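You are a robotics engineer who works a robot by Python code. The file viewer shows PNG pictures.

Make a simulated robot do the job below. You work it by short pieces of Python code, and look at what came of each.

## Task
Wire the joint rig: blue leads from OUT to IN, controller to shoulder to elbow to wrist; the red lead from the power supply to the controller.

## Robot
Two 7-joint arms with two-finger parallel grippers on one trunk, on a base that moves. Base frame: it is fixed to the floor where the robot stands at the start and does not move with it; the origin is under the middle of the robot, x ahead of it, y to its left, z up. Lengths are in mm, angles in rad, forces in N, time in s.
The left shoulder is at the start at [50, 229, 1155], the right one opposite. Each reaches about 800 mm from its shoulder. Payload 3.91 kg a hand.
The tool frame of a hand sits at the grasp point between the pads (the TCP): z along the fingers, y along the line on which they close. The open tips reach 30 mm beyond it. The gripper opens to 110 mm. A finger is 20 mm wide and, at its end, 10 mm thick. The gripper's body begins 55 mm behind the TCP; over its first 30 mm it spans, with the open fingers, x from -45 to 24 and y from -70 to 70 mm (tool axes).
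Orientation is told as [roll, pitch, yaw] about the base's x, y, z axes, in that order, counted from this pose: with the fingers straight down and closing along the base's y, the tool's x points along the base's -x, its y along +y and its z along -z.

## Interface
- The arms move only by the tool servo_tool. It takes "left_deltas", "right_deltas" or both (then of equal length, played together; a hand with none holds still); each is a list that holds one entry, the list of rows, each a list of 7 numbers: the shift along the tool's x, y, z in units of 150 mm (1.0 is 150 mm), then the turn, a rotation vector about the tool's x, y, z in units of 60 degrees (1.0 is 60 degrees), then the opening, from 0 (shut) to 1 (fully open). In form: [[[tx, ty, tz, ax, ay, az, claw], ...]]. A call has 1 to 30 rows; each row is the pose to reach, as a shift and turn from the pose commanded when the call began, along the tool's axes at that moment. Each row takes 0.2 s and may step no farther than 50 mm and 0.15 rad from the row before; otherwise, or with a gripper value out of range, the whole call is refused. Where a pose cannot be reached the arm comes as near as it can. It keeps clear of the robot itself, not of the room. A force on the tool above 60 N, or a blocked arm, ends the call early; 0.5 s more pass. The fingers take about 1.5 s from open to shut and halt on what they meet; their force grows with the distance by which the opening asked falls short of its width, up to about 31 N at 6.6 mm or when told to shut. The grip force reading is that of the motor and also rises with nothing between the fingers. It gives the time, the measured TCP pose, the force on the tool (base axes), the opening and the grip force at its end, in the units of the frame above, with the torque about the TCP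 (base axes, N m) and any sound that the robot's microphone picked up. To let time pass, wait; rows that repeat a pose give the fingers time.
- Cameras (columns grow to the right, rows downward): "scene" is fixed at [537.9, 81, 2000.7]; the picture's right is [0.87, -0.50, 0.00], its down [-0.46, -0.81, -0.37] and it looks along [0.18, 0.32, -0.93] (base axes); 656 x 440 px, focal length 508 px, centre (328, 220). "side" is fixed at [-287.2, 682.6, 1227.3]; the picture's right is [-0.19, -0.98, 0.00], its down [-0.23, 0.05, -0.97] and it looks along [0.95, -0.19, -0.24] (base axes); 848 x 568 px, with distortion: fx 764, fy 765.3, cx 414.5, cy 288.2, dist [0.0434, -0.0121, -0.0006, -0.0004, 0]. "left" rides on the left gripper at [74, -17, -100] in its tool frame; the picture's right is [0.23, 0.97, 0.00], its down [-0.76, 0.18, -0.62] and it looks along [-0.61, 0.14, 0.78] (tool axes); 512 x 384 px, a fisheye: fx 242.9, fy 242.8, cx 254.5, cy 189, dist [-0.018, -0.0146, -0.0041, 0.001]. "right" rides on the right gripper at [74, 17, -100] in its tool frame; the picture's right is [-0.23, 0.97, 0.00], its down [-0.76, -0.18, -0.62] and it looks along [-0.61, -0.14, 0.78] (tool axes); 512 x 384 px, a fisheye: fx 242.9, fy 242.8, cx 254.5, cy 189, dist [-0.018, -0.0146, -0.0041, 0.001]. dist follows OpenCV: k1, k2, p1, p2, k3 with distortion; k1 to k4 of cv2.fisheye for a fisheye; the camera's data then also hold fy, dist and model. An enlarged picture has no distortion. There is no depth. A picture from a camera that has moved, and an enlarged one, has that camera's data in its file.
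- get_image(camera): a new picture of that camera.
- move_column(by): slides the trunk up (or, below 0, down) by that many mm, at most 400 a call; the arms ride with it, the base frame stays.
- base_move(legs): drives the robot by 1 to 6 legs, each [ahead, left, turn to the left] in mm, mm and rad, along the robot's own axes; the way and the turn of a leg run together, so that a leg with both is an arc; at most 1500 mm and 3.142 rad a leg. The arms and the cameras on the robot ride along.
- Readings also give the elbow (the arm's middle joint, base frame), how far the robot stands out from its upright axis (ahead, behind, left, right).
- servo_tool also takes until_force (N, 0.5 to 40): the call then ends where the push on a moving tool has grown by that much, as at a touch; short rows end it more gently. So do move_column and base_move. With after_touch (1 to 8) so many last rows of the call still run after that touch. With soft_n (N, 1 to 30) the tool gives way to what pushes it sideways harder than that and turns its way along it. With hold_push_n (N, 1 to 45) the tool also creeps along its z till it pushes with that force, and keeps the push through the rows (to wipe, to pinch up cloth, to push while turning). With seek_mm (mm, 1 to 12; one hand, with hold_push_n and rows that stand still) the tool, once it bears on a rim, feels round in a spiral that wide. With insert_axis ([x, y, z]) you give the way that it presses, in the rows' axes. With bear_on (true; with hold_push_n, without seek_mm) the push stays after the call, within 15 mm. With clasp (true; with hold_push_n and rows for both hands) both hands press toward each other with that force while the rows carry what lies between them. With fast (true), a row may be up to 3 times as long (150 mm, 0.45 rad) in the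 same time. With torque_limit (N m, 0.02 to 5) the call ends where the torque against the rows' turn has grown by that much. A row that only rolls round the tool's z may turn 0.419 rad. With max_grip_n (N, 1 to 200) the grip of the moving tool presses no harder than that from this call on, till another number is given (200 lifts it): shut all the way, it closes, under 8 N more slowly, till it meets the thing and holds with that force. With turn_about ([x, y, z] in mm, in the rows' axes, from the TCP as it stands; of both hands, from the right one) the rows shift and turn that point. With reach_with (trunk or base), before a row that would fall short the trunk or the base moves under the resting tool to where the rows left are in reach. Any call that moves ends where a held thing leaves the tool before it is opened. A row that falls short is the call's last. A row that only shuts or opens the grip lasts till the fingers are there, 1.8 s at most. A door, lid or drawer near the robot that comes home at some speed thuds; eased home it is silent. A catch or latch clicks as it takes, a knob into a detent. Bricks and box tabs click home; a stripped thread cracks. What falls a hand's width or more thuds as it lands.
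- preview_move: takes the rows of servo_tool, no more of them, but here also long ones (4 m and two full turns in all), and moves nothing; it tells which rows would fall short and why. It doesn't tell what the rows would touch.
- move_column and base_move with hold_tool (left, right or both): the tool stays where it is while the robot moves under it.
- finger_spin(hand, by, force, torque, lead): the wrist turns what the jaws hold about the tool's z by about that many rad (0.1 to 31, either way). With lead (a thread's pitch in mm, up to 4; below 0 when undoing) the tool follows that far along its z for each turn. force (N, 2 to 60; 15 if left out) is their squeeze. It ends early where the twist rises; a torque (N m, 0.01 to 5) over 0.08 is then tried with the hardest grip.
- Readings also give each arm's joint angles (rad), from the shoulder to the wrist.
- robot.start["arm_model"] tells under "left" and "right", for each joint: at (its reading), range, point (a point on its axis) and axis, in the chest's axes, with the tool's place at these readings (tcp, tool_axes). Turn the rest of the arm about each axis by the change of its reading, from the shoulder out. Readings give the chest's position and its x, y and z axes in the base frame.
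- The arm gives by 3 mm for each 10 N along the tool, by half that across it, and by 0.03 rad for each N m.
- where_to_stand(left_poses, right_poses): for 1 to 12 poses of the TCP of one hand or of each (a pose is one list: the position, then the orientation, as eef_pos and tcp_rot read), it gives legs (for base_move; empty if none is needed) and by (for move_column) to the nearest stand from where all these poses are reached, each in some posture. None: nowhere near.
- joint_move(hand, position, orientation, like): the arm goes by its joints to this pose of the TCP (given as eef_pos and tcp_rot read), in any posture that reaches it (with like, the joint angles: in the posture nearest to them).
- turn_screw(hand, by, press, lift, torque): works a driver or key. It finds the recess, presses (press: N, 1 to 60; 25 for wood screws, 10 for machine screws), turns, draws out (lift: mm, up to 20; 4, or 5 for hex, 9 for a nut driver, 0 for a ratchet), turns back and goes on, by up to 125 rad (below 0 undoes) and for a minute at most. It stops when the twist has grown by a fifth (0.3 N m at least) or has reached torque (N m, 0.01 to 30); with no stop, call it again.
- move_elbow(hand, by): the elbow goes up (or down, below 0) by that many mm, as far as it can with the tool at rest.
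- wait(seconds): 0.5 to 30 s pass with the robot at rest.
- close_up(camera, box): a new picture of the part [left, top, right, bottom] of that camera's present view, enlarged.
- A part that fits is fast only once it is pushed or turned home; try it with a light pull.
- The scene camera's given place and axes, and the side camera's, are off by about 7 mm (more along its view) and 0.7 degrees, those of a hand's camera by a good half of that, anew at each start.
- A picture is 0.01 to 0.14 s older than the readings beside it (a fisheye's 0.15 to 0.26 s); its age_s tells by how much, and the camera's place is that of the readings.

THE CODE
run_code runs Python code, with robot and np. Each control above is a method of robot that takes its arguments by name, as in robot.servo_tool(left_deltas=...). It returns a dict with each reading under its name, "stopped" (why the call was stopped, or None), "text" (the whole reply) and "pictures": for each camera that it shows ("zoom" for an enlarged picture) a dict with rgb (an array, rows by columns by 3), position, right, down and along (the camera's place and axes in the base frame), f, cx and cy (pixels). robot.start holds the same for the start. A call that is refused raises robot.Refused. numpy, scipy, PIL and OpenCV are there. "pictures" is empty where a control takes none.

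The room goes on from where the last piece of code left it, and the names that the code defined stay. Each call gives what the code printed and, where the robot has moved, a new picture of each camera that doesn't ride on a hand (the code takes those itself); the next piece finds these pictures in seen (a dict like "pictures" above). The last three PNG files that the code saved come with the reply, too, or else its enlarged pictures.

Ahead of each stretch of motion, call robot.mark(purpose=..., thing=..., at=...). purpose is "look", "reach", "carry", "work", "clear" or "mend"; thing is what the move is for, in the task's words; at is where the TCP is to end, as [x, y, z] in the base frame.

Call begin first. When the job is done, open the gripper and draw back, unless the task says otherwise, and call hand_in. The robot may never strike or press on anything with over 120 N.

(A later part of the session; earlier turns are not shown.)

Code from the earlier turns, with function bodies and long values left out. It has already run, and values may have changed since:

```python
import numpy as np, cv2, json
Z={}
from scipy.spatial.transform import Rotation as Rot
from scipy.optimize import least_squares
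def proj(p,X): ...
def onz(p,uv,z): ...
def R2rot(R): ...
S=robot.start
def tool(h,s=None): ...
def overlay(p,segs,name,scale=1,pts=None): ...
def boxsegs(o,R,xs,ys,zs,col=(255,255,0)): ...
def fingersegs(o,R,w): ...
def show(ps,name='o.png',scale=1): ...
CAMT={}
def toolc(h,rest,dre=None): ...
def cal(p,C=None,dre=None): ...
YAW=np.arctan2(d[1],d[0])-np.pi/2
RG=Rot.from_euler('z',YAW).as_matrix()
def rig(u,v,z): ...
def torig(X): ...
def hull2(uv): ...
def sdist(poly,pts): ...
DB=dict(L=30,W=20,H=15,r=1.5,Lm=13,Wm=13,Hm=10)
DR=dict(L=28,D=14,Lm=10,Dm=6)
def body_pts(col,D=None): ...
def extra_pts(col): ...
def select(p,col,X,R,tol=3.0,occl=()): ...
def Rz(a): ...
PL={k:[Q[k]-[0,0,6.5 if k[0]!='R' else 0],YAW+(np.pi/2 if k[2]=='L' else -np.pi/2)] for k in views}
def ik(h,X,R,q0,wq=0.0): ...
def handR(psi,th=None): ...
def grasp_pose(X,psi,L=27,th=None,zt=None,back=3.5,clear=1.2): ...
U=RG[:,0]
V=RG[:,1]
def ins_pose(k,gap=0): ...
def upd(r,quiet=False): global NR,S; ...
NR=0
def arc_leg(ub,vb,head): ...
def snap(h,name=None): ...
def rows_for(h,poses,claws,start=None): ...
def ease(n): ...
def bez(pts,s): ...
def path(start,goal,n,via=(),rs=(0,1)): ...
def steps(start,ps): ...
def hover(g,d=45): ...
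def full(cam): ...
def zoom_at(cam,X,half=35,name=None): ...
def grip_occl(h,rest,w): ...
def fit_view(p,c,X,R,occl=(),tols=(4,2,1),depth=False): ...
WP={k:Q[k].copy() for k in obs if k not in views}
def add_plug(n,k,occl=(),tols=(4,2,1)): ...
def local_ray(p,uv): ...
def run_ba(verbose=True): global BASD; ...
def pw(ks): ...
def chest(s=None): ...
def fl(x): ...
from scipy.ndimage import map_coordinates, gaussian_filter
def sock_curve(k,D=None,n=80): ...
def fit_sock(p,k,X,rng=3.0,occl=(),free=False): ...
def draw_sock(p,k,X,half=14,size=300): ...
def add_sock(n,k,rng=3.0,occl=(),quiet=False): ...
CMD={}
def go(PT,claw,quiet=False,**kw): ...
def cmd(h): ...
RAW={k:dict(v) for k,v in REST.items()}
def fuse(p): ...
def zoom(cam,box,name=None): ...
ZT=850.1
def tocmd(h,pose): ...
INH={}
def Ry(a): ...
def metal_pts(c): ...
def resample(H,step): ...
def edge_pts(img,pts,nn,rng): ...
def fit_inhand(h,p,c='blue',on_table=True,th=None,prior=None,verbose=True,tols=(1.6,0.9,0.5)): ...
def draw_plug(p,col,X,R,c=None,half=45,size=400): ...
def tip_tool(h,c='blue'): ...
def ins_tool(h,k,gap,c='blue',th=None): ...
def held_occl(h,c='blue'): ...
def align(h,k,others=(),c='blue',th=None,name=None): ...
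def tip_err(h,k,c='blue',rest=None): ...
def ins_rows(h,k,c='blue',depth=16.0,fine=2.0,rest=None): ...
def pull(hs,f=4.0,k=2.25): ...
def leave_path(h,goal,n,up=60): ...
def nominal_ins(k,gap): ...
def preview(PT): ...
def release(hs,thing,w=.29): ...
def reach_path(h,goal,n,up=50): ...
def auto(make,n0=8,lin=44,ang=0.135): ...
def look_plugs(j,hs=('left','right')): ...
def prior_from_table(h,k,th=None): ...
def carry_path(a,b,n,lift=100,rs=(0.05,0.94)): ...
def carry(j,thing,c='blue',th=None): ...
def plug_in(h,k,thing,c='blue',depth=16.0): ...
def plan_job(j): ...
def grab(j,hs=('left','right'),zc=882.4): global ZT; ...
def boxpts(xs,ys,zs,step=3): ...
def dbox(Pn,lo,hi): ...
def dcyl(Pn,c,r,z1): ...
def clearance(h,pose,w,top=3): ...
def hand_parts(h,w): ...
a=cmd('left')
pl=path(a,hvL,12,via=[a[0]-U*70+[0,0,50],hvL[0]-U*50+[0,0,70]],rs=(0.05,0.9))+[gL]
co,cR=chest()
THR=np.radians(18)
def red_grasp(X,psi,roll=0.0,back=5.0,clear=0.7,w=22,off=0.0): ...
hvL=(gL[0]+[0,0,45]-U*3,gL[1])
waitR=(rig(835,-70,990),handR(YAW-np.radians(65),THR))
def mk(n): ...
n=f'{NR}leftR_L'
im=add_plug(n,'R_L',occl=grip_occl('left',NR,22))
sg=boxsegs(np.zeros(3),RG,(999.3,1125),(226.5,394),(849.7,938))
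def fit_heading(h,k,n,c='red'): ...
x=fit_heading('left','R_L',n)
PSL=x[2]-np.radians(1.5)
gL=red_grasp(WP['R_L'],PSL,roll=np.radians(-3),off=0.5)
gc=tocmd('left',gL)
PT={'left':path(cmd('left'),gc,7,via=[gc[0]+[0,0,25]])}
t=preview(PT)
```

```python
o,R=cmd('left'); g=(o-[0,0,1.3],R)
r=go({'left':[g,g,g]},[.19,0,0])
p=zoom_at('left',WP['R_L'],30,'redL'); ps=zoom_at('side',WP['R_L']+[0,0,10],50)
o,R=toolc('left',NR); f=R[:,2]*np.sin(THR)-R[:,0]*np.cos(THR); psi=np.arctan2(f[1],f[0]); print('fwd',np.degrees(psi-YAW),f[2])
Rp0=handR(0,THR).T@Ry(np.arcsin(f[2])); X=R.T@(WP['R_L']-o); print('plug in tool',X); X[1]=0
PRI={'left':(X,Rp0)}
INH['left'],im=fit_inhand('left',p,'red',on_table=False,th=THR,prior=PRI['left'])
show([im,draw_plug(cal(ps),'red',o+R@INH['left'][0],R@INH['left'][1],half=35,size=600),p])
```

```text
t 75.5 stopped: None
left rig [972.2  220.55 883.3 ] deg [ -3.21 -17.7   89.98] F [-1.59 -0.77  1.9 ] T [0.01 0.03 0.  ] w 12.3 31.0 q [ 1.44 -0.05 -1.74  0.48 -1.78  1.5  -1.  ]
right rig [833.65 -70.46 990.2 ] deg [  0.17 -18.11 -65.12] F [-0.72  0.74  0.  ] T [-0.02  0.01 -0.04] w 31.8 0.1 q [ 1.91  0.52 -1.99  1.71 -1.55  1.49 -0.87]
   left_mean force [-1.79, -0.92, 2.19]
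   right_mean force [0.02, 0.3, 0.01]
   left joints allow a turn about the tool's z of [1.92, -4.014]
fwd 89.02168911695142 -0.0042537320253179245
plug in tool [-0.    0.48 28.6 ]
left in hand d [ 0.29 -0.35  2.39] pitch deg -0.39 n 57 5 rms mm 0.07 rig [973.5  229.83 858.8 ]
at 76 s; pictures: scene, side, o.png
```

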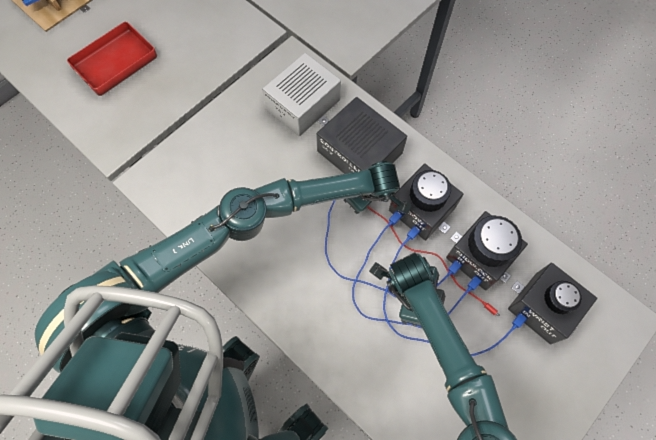

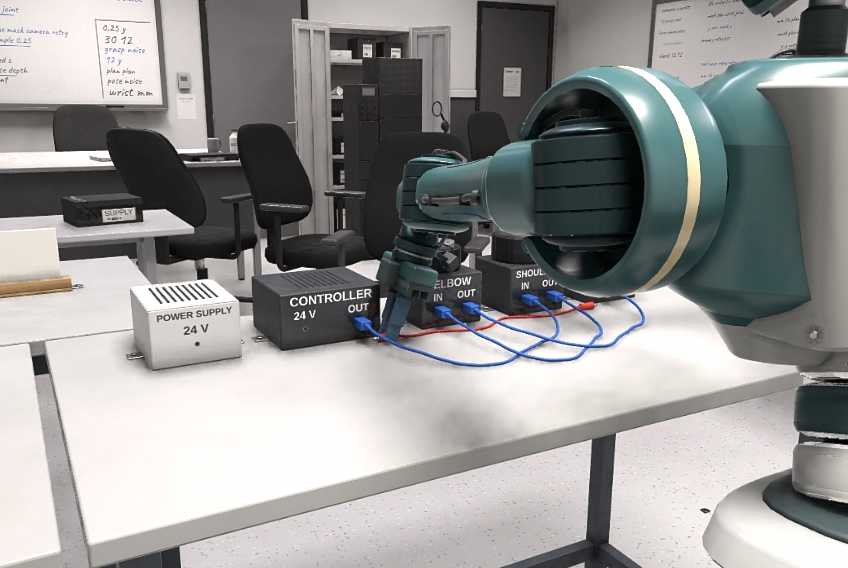

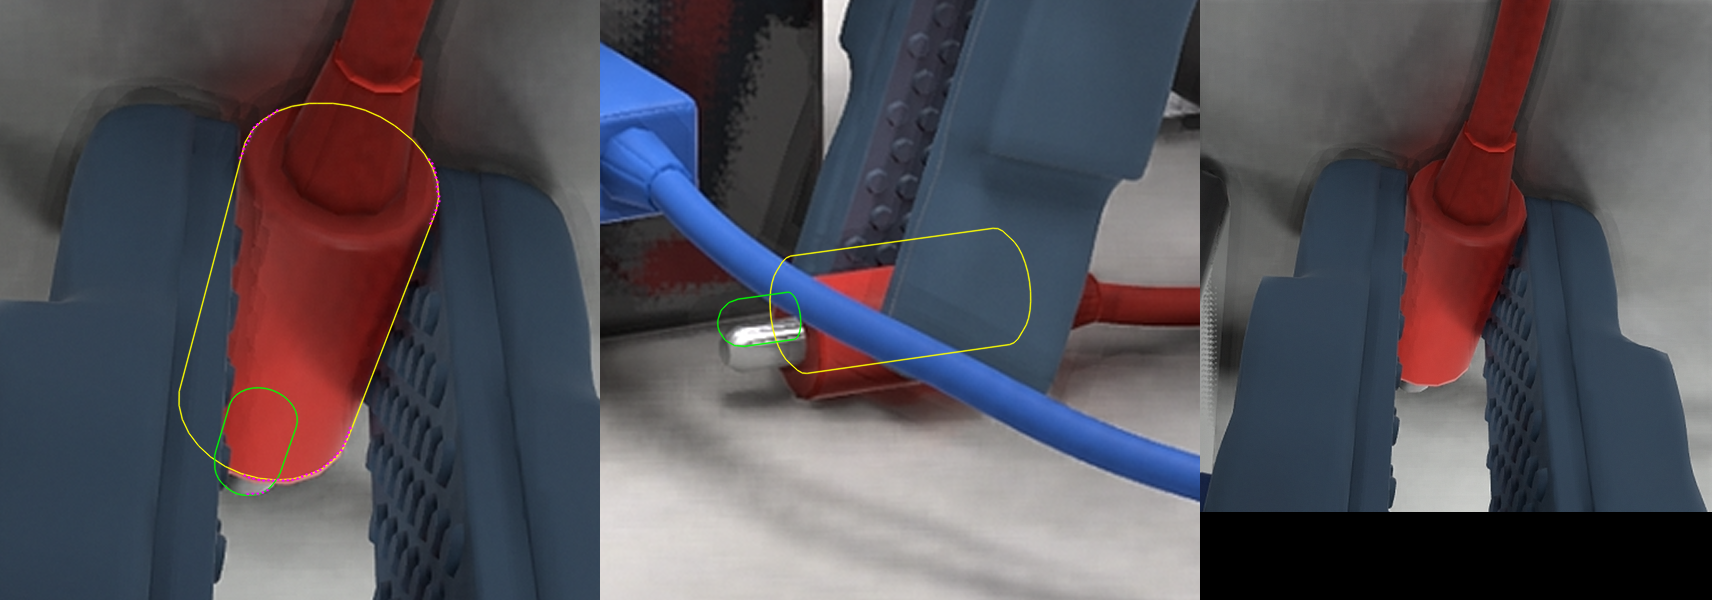

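```python
Xt,Rt=INH['left']; INH['left']=(Xt+Rt[:,2]*-0.3,PRI['left'][1]); PRI['left']=INH['left']
a=cmd('left'); b=(rig(912,238,938),handR(YAW+np.radians(90),THR))
PT={'left':path(a,b,8,via=[a[0]+[0,0,45]-U*6,b[0]+U*25-V*12+[0,0,3]])}
print([clearance('left',p_,12.5,1)[0] for p_ in PT['left']],preview(PT))
robot.mark(purpose='carry',thing='red lead',at=fl(rig(912,508,938)))
r=go(PT,0)
show([zoom_at('left',toolc('left',NR)[0]+[0,0,-25],30),zoom_at('side',rig(950,150,870),140)])
```

```text
[(6.0, 'fing', 'ctl'), (10.2, 'fing', 'ctl'), (15.6, 'fing', 'cout'), (18.5, 'fing', 'cout'), (22.3, 'fing', 'cout'), (24.1, 'fing', 'cout'), (23.5, 'fing', 'cout'), (22.3, 'fing', 'cout')] every row is in reach
t 77.5 stopped: None
left rig [910.81 235.2  937.8 ] deg [  0.11 -18.05  90.09] F [-0.18 -0.26  0.2 ] T [-0.03 -0.    0.01] w 12.3 30.8 q [ 1.56  0.24 -1.71  1.08 -1.72  1.68 -0.73]
right rig [833.87 -70.42 990.1 ] deg [  0.17 -18.11 -65.12] F [-0.09 -0.29 -0.3 ] T [-0.02 -0.01  0.01] w 31.8 0.0 q [ 1.91  0.52 -1.99  1.71 -1.55  1.49 -0.87]
   left joints allow a turn about the tool's z of [2.269, -3.84]
at 78 s; pictures: scene, side, o.png
```

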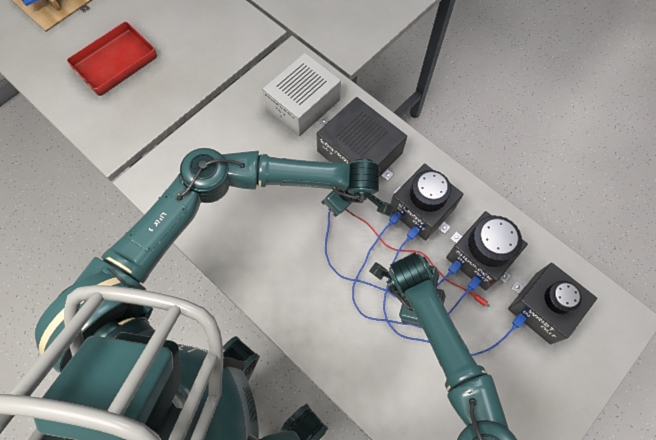

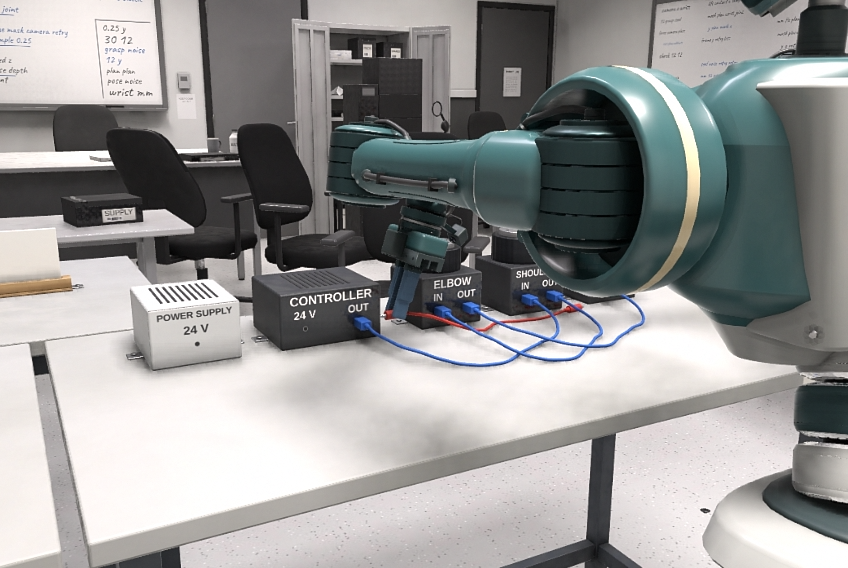

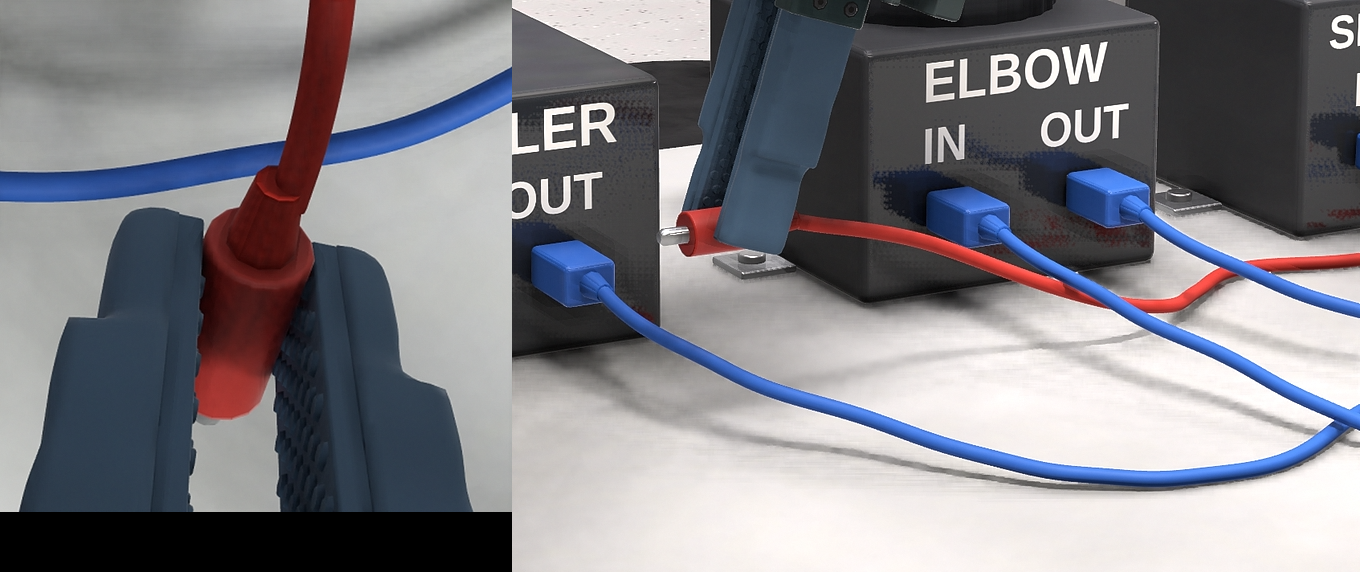

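```python
pre={h:(cmd(h),toolc(h,NR)) for h in('left','right')}; b0=np.array(S['robot x, y, heading'])
r=upd(robot.base_move(legs=[[0.0,270.0,0.0]],until_force=5)); CMD.clear()
print(torig([*S['robot x, y, heading'][:2],0]),S['robot x, y, heading'][2]-YAW)
show([zoom_at('scene',rig(930,150,860),130),zoom_at('side',rig(930,150,870),140)])
```

```text
t 83.2 stopped: None
left rig [909.42 506.49 938.2 ] deg [ -0.   -17.93  90.09] F [-0.92  0.07  0.  ] T [ 0.03 -0.03  0.  ] w 12.3 30.9 q [ 1.56  0.24 -1.71  1.09 -1.72  1.68 -0.73]
right rig [833.08 198.38 988.9 ] deg [  0.06 -18.11 -65.12] F [0.84 0.37 0.4 ] T [-0.    0.03 -0.02] w 31.8 0.2 q [ 1.91  0.52 -1.99  1.71 -1.55  1.49 -0.87]
[341.06 370.86   0.  ] -0.0005640495798529543
at 83 s; pictures: scene, side, o.png
```

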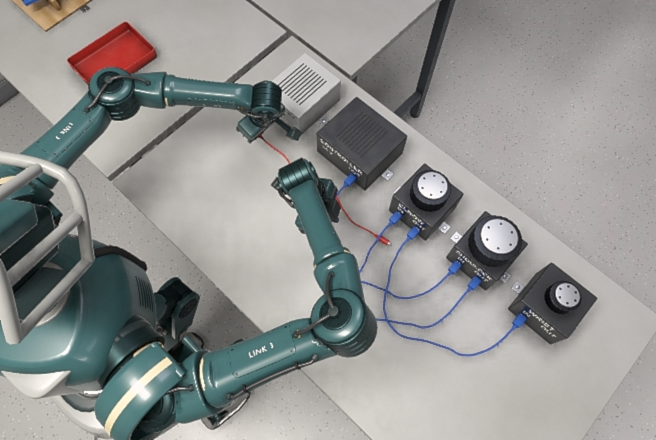

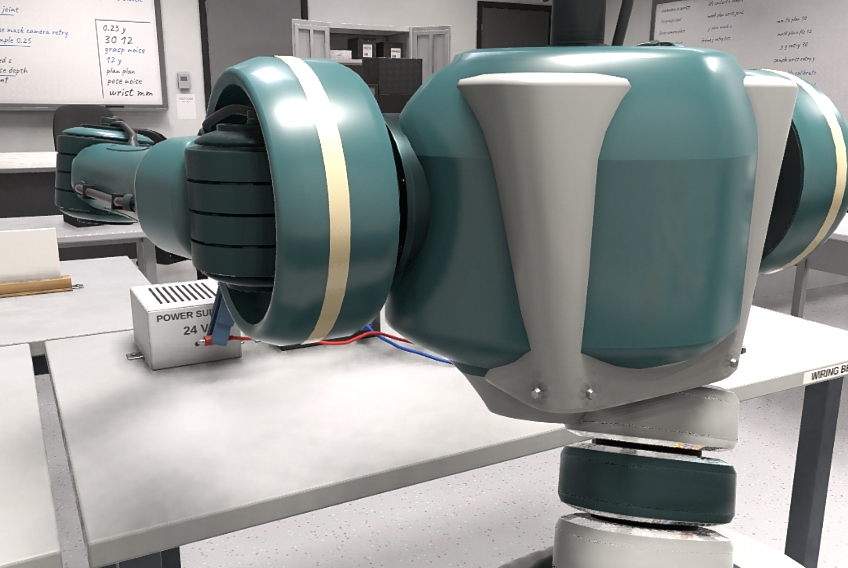

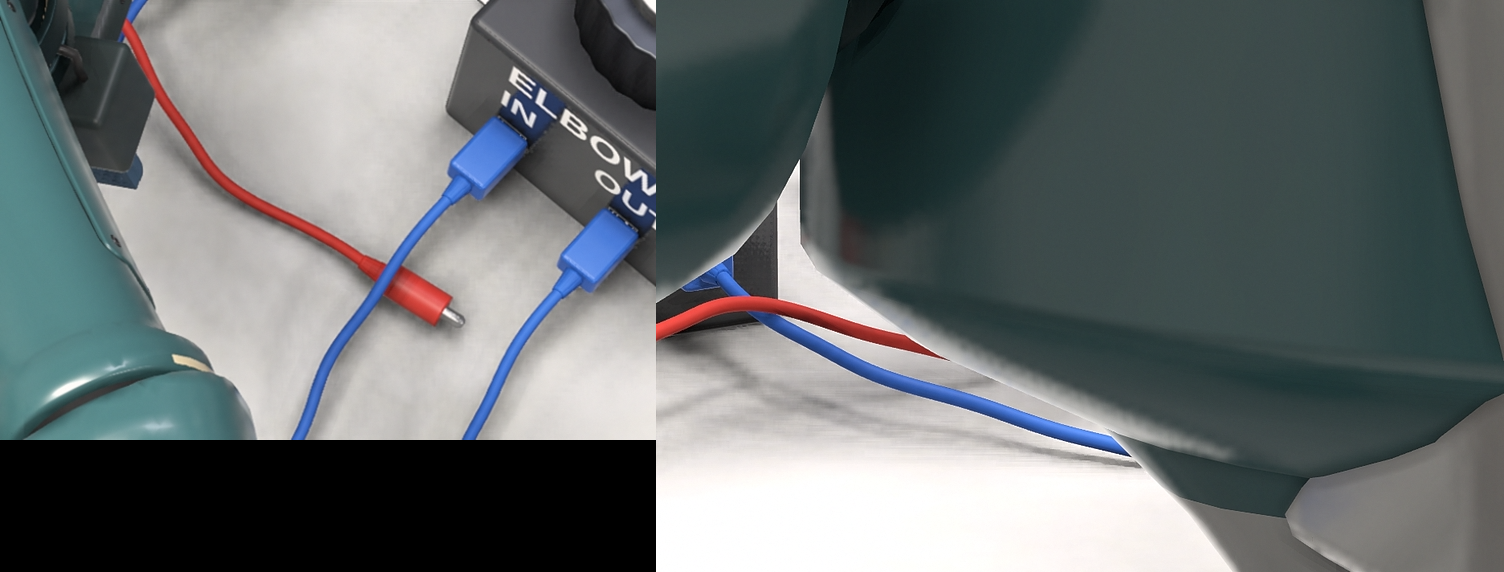

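```python
p=cal(zoom_at('scene',rig(930,150,860),130))
a_,b_=onz(p,(392,283),856.5),onz(p,(446,313),856.5); print(torig(a_),torig(b_),np.degrees(np.arctan2(*(b_-a_)[1::-1])-YAW))
Xp=(a_+b_)/2+V*63-U*3; psi=YAW-np.radians(88)
gR=red_grasp(Xp,psi,w=30); hvR=(gR[0]+[0,0,50],gR[1])
a=cmd('left'); bL=(a[0]+V*65-U*22,a[1])
def mk(n): return {'left':path(cmd('left'),bL,n),'right':path(cmd('right'),hvR,n,via=[hvR[0]+[0,0,50]-U*20])}
PT=auto(mk,n0=9); print(len(PT['left']),preview(PT),min(clearance('right',p_,32,1)[0] for p_ in PT['right']))
robot.mark(purpose='reach',thing='red lead (its other plug)',at=fl(gR[0]))
r=go(PT,{'left':0,'right':.29})
pr=zoom_at('right',Xp+[0,0,10],48,'redR'); ps=zoom_at('scene',Xp,110,'redRs'); show([pr,ps],scale=1.4)
```

```text
[928.47 114.71 856.5 ] [933.52  91.09 856.5 ] -77.93102241657057
9 every row is in reach (35.2, 'fing', 'ein')
t 85.5 stopped: None
left rig [888.19 570.51 939.3 ] deg [ -0.06 -18.05  90.27] F [-0.7   0.11  0.3 ] T [0.02 0.   0.  ] w 12.3 30.9 q [ 1.58  0.47 -1.72  1.32 -1.74  1.67 -0.72]
right rig [927.52 175.9  932.8 ] deg [ -0.29 -17.93 -87.64] F [-0.02 -0.41 -0.2 ] T [ 0.01  0.01 -0.02] w 31.8 0.1 q [ 1.7   0.31 -2.    1.08 -1.51  1.49 -0.87]
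   left joints allow a turn about the tool's z of [2.269, -3.665]
   right joints allow a turn about the tool's z of [3.84, -2.094]
at 85 s; pictures: scene, side, o.png
```

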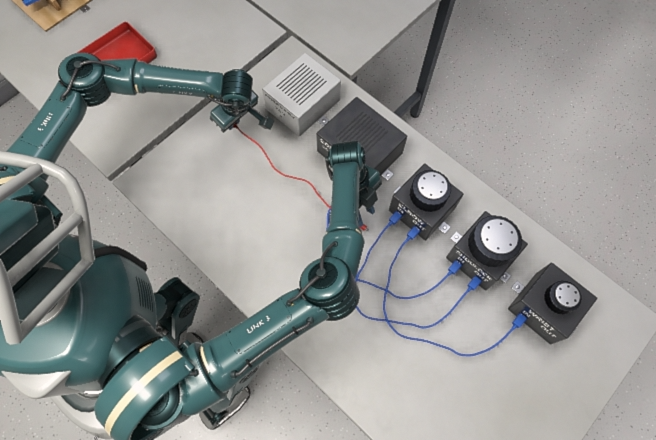

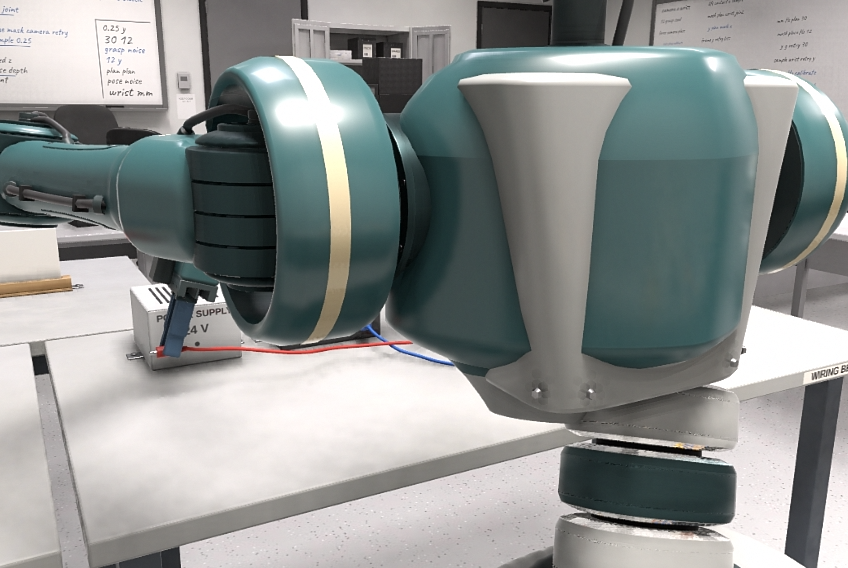

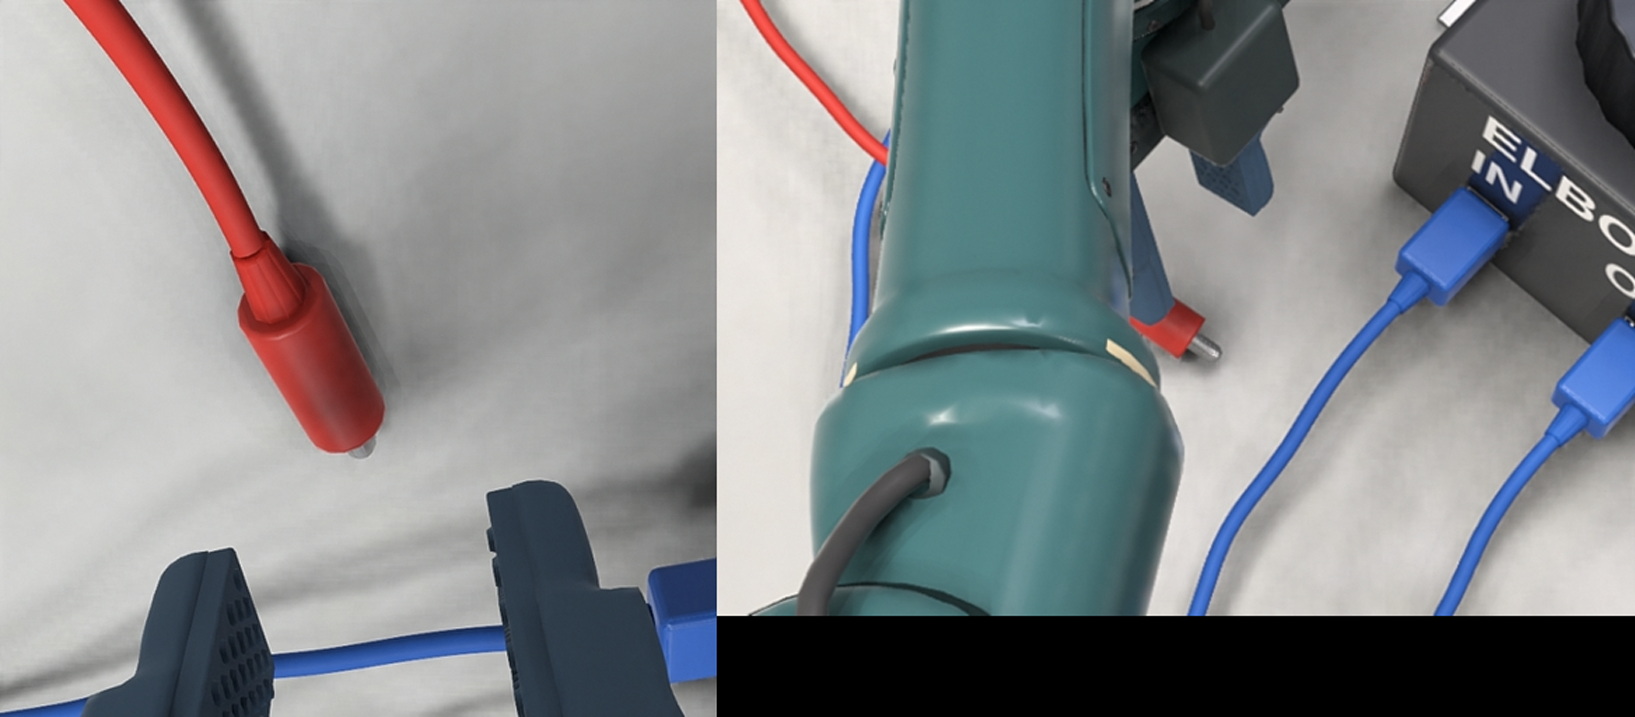

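```python
pr=zoom_at('right',Xp+[0,0,3],30,'redR2'); p=cal(pr); p0=cal(Z['redR'])
a_,b_=onz(p0,np.array([285,305])/1.4,856.5),onz(p0,np.array([345,410])/1.4,856.5)
X=(a_+b_)/2; psi=np.arctan2(*(b_-a_)[1::-1]); print(torig(X),np.degrees(psi-YAW))
B=body_pts('red')
for tol in(4,2,1):
    pts=select(p,'red',X,Rz(psi),tol,grip_occl('right',NR,32))
    s=least_squares(lambda x:sdist(hull2(proj(p,np.r_[x[:2],856.5]+B@Rz(x[2]).T)),pts),np.r_[X[:2],psi],loss='soft_l1',x_scale=[1,1,.05]); X=np.r_[s.x[:2],856.5]; psi=s.x[2]
print('flat',torig(X),np.degrees(psi-YAW),np.sqrt((s.fun**2).mean()))
s2=least_squares(lambda x:sdist(hull2(proj(p,np.r_[x[:2],856.5+13*abs(np.sin(x[3]))]+B@(Rz(x[2])@Ry(x[3])).T)),pts),np.r_[X[:2],psi,0.02],loss='soft_l1',x_scale=[1,1,.05,.05]); print('pitch',torig(np.r_[s2.x[:2],0]),np.degrees(s2.x[2]-YAW),np.degrees(s2.x[3]),np.sqrt((s2.fun**2).mean()))
show([draw_plug(p,'red',X,Rz(psi),pts,half=25,size=600),draw_plug(cal(zoom_at('scene',X,30)),'red',X,Rz(psi),half=30,size=600)])
XR,PSR=X,psi
gR=red_grasp(XR,PSR,w=30,clear=0.7); print(torig(gR[0]),clearance('right',gR,32,4),'true-cmd',torig(toolc('right',NR)[0]-cmd('right')[0]))
```

```text
[921.63 167.38 856.5 ] -76.96193706218224
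flat [921.14 167.   856.5 ] -77.69039971469886 1.1496255681178562
pitch [921.35 167.81   0.  ] -79.21312049013056 5.60791911158931 0.5213066886054128
[919.06 176.55 882.02] [(29.0, 'body', 'ctl'), (32.9, 'fing', 'ein'), (39.5, 'body', 'elb'), (47.3, 'body', 'cout')] true-cmd [-0.35  0.23  0.95]
at 85 s; pictures: o.png
```

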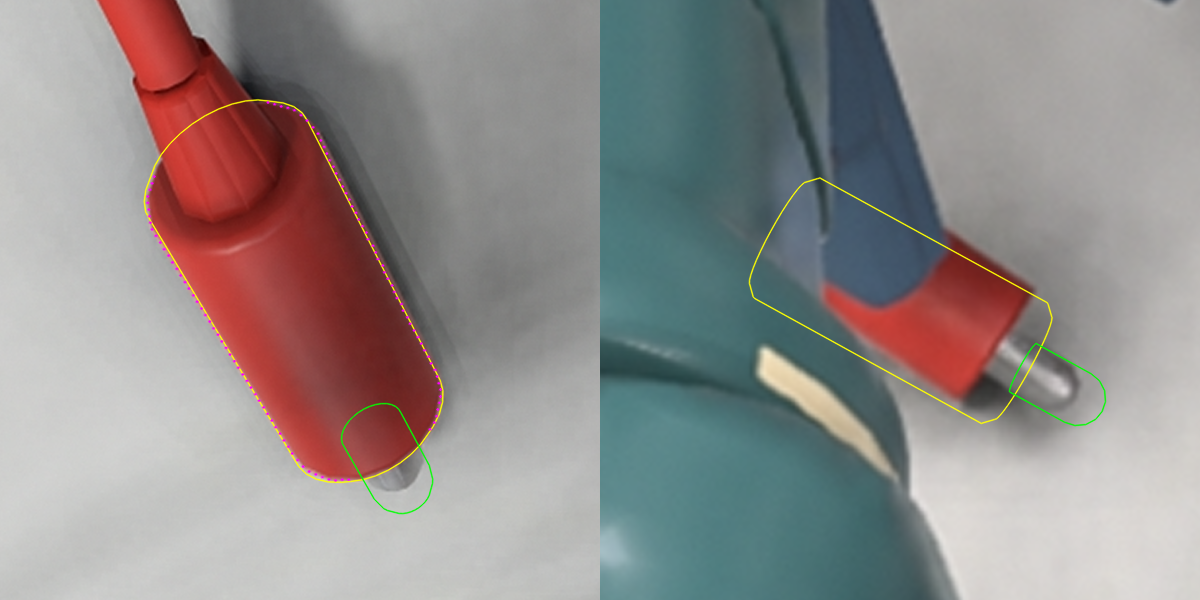

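```python
def fit_edges(viewsp,posef,x0,c,prior,tols=(2.0,1.2,0.6,0.4),xs=None):
    B=body_pts(c); M=metal_pts(c); x=np.array(x0,float); L=DR['L'] if c=='red' else DB['L']
    imgs=[np.stack([gaussian_filter(np.sqrt(p['rgb'][...,i].astype(float)),0.9) for i in range(3)],-1) for p,_ in viewsp]
    for tol in tols:
        X,R=posef(x); dat=[]
        for (p,keep),img in zip(viewsp,imgs):
            mmpx=np.linalg.norm(X-p['position'])/p['f']; pj=lambda E:hull2(proj(p,X+E@R.T)); HB,HM,boot=pj(B),pj(M),pj(extra_pts(c)[0])
            q,nn=resample(HB,0.3/mmpx); k=(sdist(boot,q)>0.3/mmpx)&keep(q)
            if (R[:,0]@(X-p['position']))/np.linalg.norm(X-p['position'])<0.3: k&=sdist(HM,q)>0.5/mmpx
            qb,ok=edge_pts(img,q[k],nn[k],tol/mmpx); qb=qb[ok]
            q,nn=resample(HM,0.2/mmpx); k=(sdist(HB,q)>0.5/mmpx)&keep(q); qm=np.zeros((0,2))
            if k.sum(): qm,ok=edge_pts(img,q[k],nn[k],tol/mmpx); qm=qm[ok]
            dat.append((p,qb,qm,mmpx/max(0.1,0.7*mmpx)/np.sqrt(max(len(qb)+len(qm),1)/20)))
        def r(x):
            X,R=posef(x)
            return np.concatenate([np.r_[sdist(hull2(proj(p,X+B@R.T)),qb),sdist(hull2(proj(p,X+M@R.T)),qm)]*w for p,qb,qm,w in dat]+[prior(x)])
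        s=least_squares(r,x,loss='soft_l1',f_scale=0.5,x_scale=xs or 1.0); x=s.x
    X,R=posef(x); sd=np.sqrt(np.diag(np.linalg.inv(s.jac.T@s.jac)))
    return x,sd,[draw_plug(p,c,X,R,np.repeat(np.r_[qb,qm],4,0),half=25,size=600) for p,qb,qm,w in dat]
# first the pin's true size, from the start pictures where the plug lay flat
allk=lambda q:np.ones(len(q),bool)
for Lm in(8.5,9,9.5,10):
    DR.update(Lm=Lm)
    x,sd,ims0=fit_edges([(cal(Z['d_p4']),allk),(cal(Z['25leftR_L']),allk),(cal(Z['e_ct']),allk)],lambda x:(x[:3],Rz(x[3])@Ry(x[4])),np.r_[WP['R_L'],PL['R_L'][1],0],'red',lambda x:np.zeros(1),tols=(1,.6),xs=[1,1,1,.05,.05])
    print(Lm,torig(x[:3]),np.degrees(x[3]-YAW),np.degrees(x[4]))
    if Lm==9: show(ims0,'o2.png')
DR.update(Lm=9)
psc=cal(zoom_at('scene',XR,30)); c0=proj(psc,XR+Rz(PSR)@[5,0,0]); dv=proj(psc,XR+Rz(PSR)@[15,0,0])-c0
posef=lambda x:(np.r_[x[:2],x[4]+6.85*np.cos(x[3])+13*abs(np.sin(x[3]))],Rz(x[2])@Ry(x[3]))
x,sd,ims=fit_edges([(p,allk),(psc,lambda q:(q-c0)@dv>0)],posef,np.r_[s2.x[:2]+V[:2]*1.5,s2.x[2],0.12,849.7],'red',lambda x:np.array([(x[4]-849.7)/0.7]),xs=[1,1,.05,.05,1])
print(torig(posef(x)[0]),np.degrees(x[2]-YAW),np.degrees(x[3]),x[4],sd); show(ims); xR=x
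```

```text
8.5 [972.96 230.19 855.88] 90.52659667790485 -1.2506424566382206
9 [972.96 229.92 855.89] 90.43158594269185 -1.097191243267983
9.5 [972.96 229.72 855.88] 90.36297248015457 -0.8364009040213015
10 [972.97 229.58 855.86] 90.26356646582873 -0.48076984230420555
[921.88 169.4  860.2 ] -80.87778898136835 10.568524230996381 851.0863910898581 [0.05 0.08 0.   0.01 0.1 ]
at 85 s; pictures: o2.png, o.png
```

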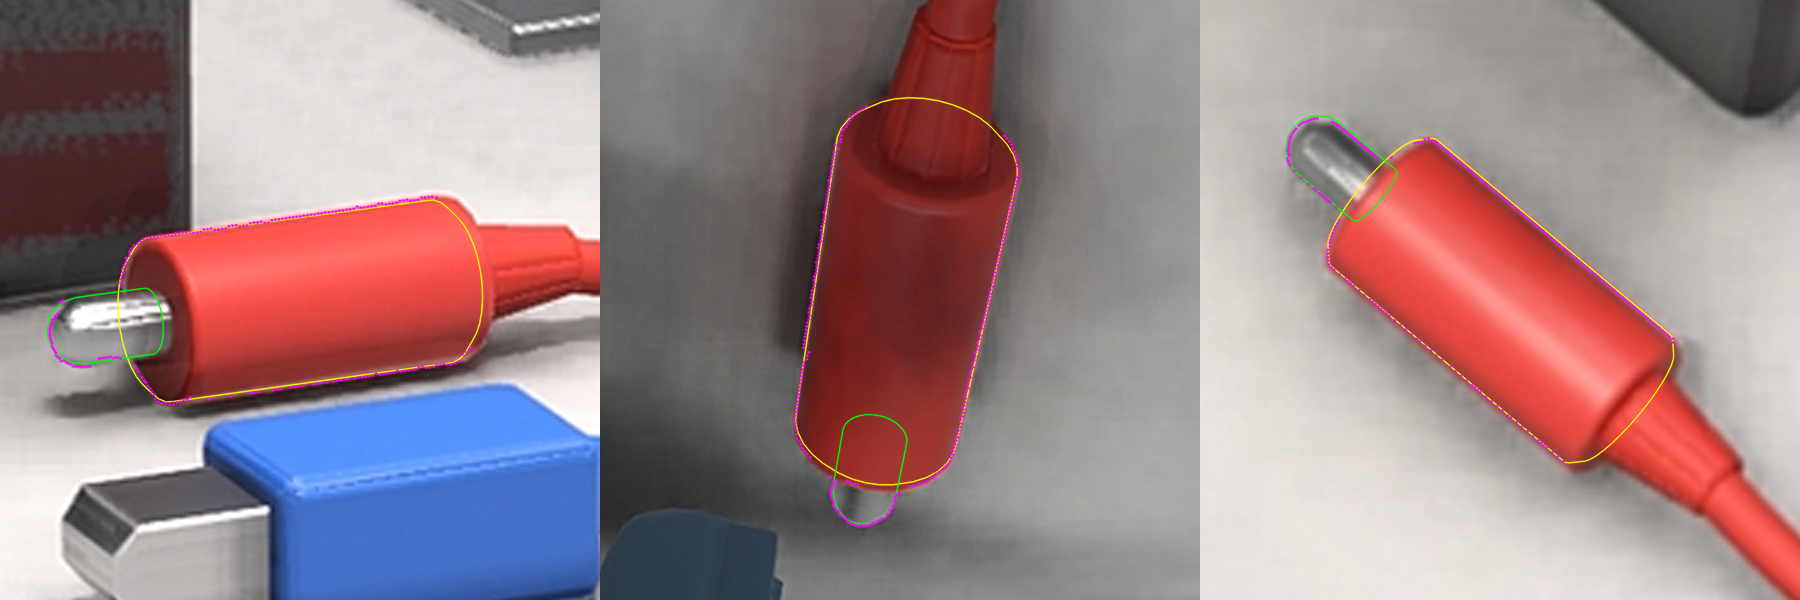

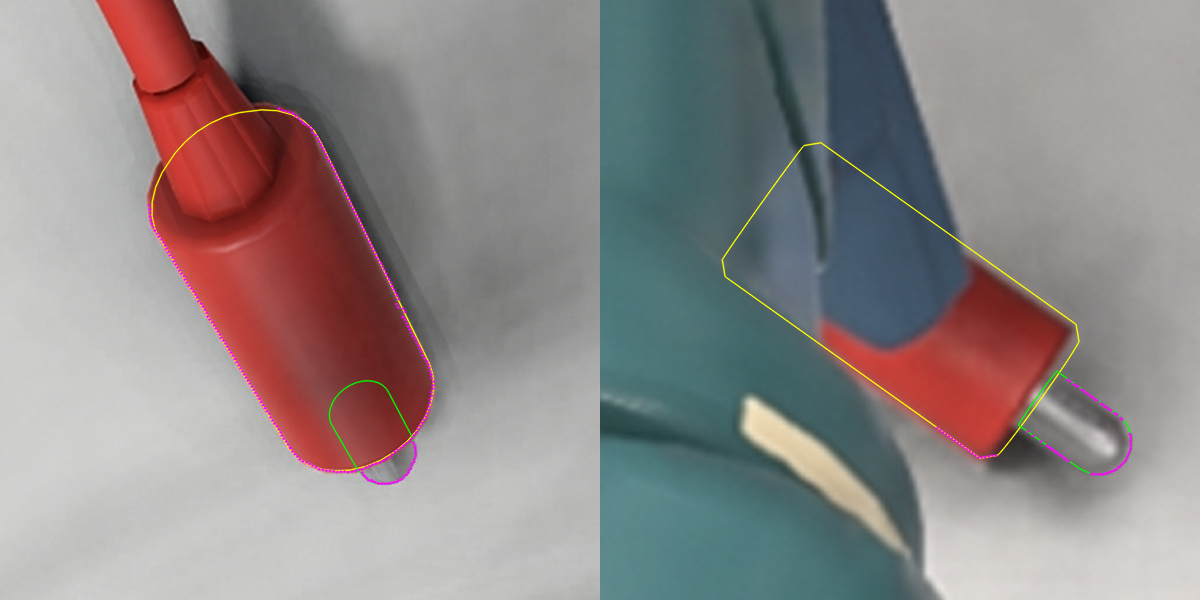

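```python
DR.update(L=28.6,Lm=9.2)
x,sd,ims0=fit_edges([(cal(Z['d_p4']),allk),(cal(Z['25leftR_L']),allk),(cal(Z['e_ct']),allk)],lambda x:(x[:3],Rz(x[3])@Ry(x[4])),np.r_[WP['R_L'],PL['R_L'][1],0],'red',lambda x:np.zeros(1),tols=(1,.6),xs=[1,1,1,.05,.05]); print(torig(x[:3]),np.degrees(x[4]))
x,sd,ims=fit_edges([(p,allk),(psc,lambda q:(q-c0)@dv>0)],posef,xR,'red',lambda x:np.array([(x[4]-849.7)/0.4]),tols=(1,.6,.4),xs=[1,1,.05,.05,1]); xR=x
XR,RR=posef(xR); PSR=xR[2]; print(torig(XR),np.degrees(PSR-YAW),np.degrees(xR[3]),xR[4])
gR=grasp_pose(XR,PSR,L=28.6,th=THR-xR[3],clear=1.6,back=5.0); print(torig(gR[0]),clearance('right',gR,32,3))
gc=tocmd('right',gR); print(torig(gc[0]))
PT={'right':path(cmd('right'),gc,6,via=[gc[0]+[0,0,28]])+[gc]*3}; t=preview(PT); print(t,steps(cmd('right'),PT['right']))
if 'every' in t:
    r=go(PT,[.29]*7+[0,0])
    pg=zoom_at('right',XR,28,'redRg'); psg=zoom_at('scene',XR,30)
    o,R=toolc('right',NR); Xt=R.T@(XR-o); Rt=R.T@RR; print('in tool',Xt,Rot.from_matrix(handR(0,THR)@Rt).as_euler('ZYX',degrees=True))
    show([draw_plug(cal(pg),'red',XR,RR,half=25,size=600),draw_plug(cal(psg),'red',XR,RR,half=30,size=600),pg])
```

```text
[972.95 229.75 855.92] -0.8182362549686233
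[921.88 169.53 860.27] -81.04724548353269 11.45398583313223 850.9721403658273
[921.25 173.53 882.24] [(22.4, 'body', 'elb'), (27.1, 'body', 'ctl'), (35.5, 'fing', 'ein')]
[921.6 173.3 881.3]
every row is in reach (np.float64(11.2), 0.049)
t 88.0 stopped: None
left rig [888.08 569.81 939.2 ] deg [ -0.06 -18.05  90.27] F [ 0.51 -0.05 -0.6 ] T [ 0.01  0.03 -0.01] w 12.3 31.2 q [ 1.58  0.47 -1.72  1.32 -1.74  1.67 -0.72]
right rig [922.61 173.52 883.5 ] deg [  0.17  -6.59 -81.22] F [ 0.01  0.73 -0.1 ] T [-0.02 -0.   -0.02] w 12.5 31.2 q [ 1.6   0.43 -1.95  1.14 -1.49  1.31 -1.02]
   left_mean force [-0.11, 0.07, -0.24]
   right_mean force [-0.17, -0.01, 0.05]
   right joints allow a turn about the tool's z of [4.014, -1.92]
in tool [-1.82 -0.61 23.45] [ 0.16 -0.06 -0.16]
at 88 s; pictures: scene, side, o.png
```

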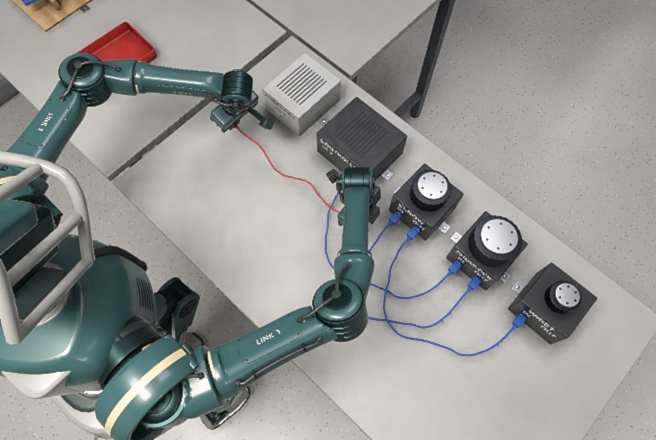

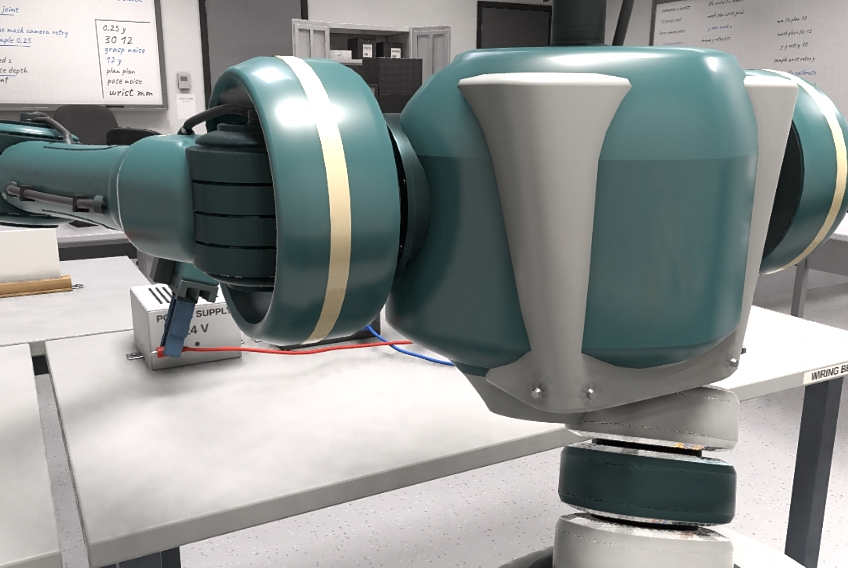

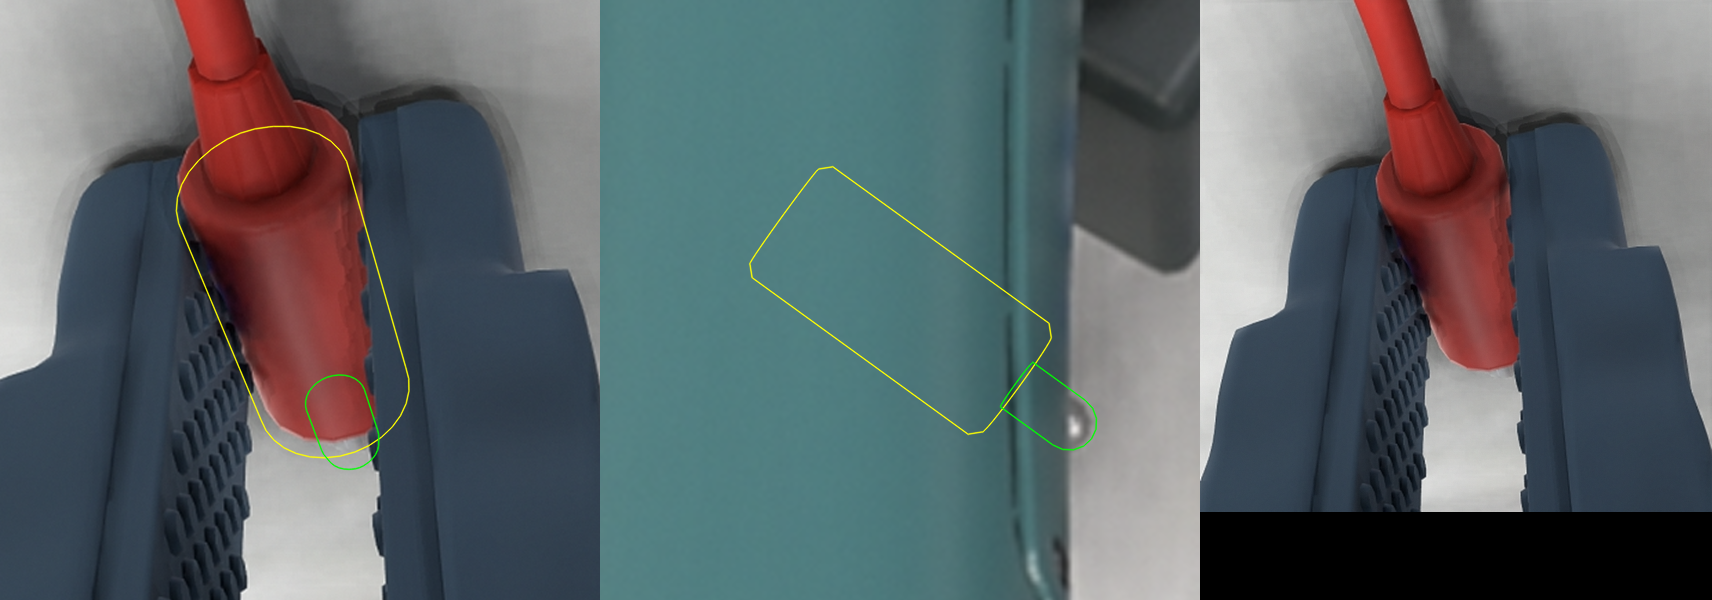

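```python
RP0=handR(0,THR).T
def fit_red(h,pic,X0,p0=0.0,sF=0.6,sZ=0.8,sP=0.05,tols=(2.2,1.2,.6,.4)):
    p=cal(pic); o,R=toolc(h,pic['rest']); w=S[h+'_grip_width']
    FH=[hull2(proj(p,o+np.array([[a,b,z] for a in(-10.3,10.3) for b in(s*(w/2-.1),s*(w/2+11)) for z in(-55,30.3)])@R.T)) for s in(-1,1)]
    pose_t=lambda x:(X0+RP0@x[:3],RP0@Rz(x[4])@Ry(x[3]))
    posef=lambda x:(o+R@pose_t(x)[0],R@pose_t(x)[1])
    Xw,Rw=posef(np.array([0,0,0,p0,0])); c0=proj(p,Xw-Rw[:,0]*11); dv=proj(p,Xw)-c0
    keep=lambda q:np.all([sdist(F,q)>3 for F in FH],0)|((q-c0)@dv<-12*np.linalg.norm(dv))
    x,sd,ims=fit_edges([(p,keep)],posef,[0,0,0,p0,0],'red',lambda x:np.array([x[0]/sF,x[1]/.3,x[2]/sZ,(x[3]-p0)/sP,x[4]/.012]),tols=tols,xs=[1,1,1,.05,.05])
    Xt,Rt=pose_t(x); print(h,'d',x[:3],'pitch,yaw',np.degrees(x[3:]),'level-frame centre',RP0.T@Xt,'tip',RP0.T@(Xt+Rt[:,0]*(DR['L']/2+DR['Lm'])),'sd',sd)
    return (Xt,Rt),ims[0]
Xt=R.T@(XR-o); Xt[1]=0; PRI['right']=(Xt,RP0)
INH['right'],im2=fit_red('right',zoom_at('right',XR,24),Xt,0.0,sZ=1.2)
o_,R_=toolc('left',NR)
INH['left'],im1=fit_red('left',zoom_at('left',o_+R_@PRI['left'][0],24),PRI['left'][0],0.0,sZ=0.5)
show([im1,im2])
pl_=zoom_at('side',o_+R_@INH['left'][0],35); show([draw_plug(cal(pl_),'red',o_+R_@INH['left'][0],R_@INH['left'][1],half=35,size=700)],'o2.png')
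```

```text
right d [-2.61  0.25  0.12] pitch,yaw [-0.21  0.45] level-frame centre [  6.36   0.25 -21.61] tip [ 29.86   0.44 -21.53] sd [0.42 0.1  0.39 0.01 0.01]
left d [-0.07  0.05  0.58] pitch,yaw [0.86 0.09] level-frame centre [  9.05  -0.29 -24.54] tip [ 32.55  -0.26 -24.89] sd [0.41 0.08 0.39 0.01 0.  ]
at 88 s; pictures: o.png, o2.png
```

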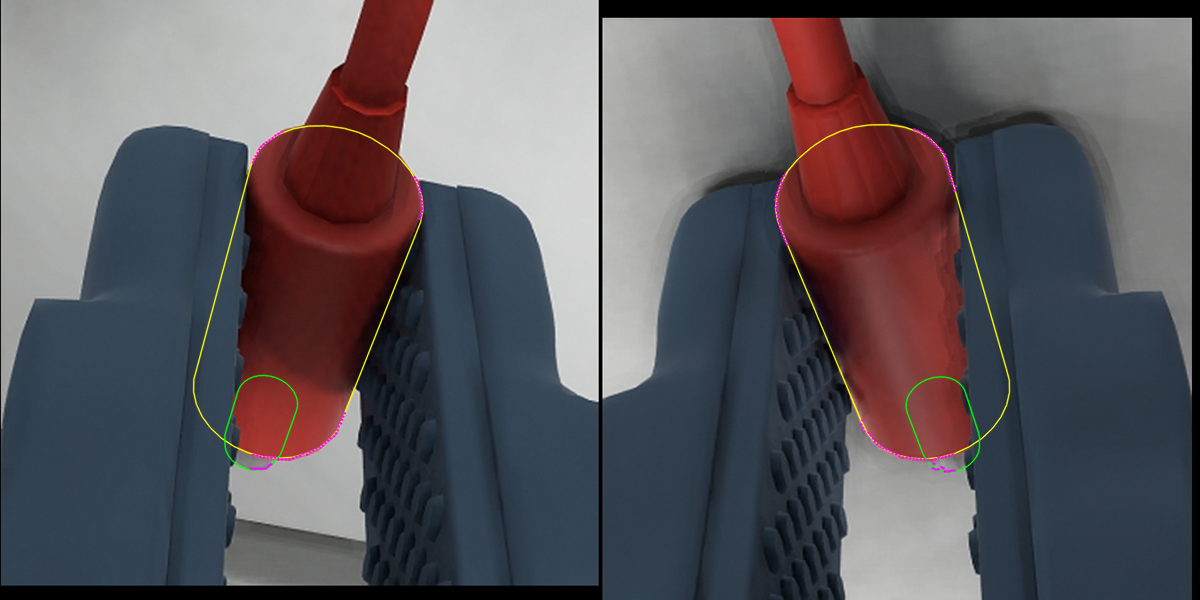

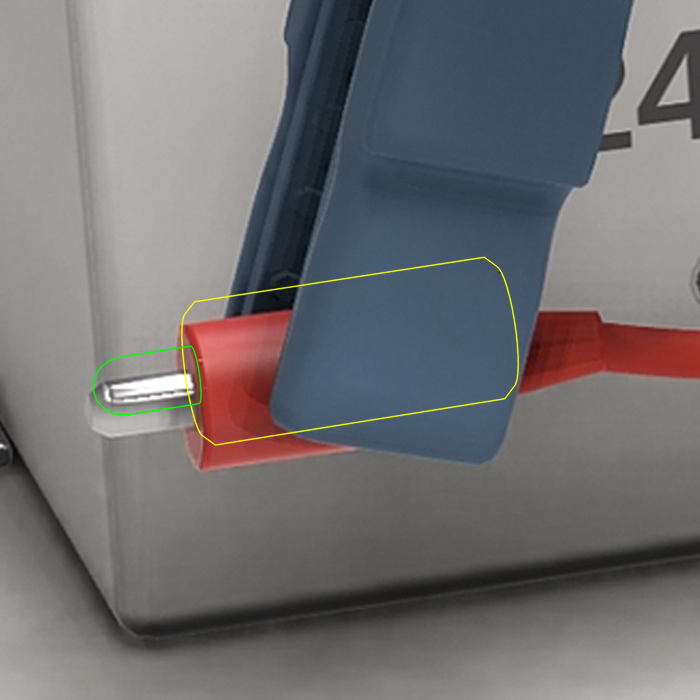

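```python
im=overlay(cal(pl_),fingersegs(o_,R_,12.3),None,scale=1.6); show([im])
print(torig(o_),torig(RAW[NR]['left'][0]),torig(cmd('left')[0]))
```

```text
[888.08 569.81 939.2 ] [888.08 569.81 939.2 ] [887.42 571.49 938.2 ]
at 88 s; pictures: o.png
```

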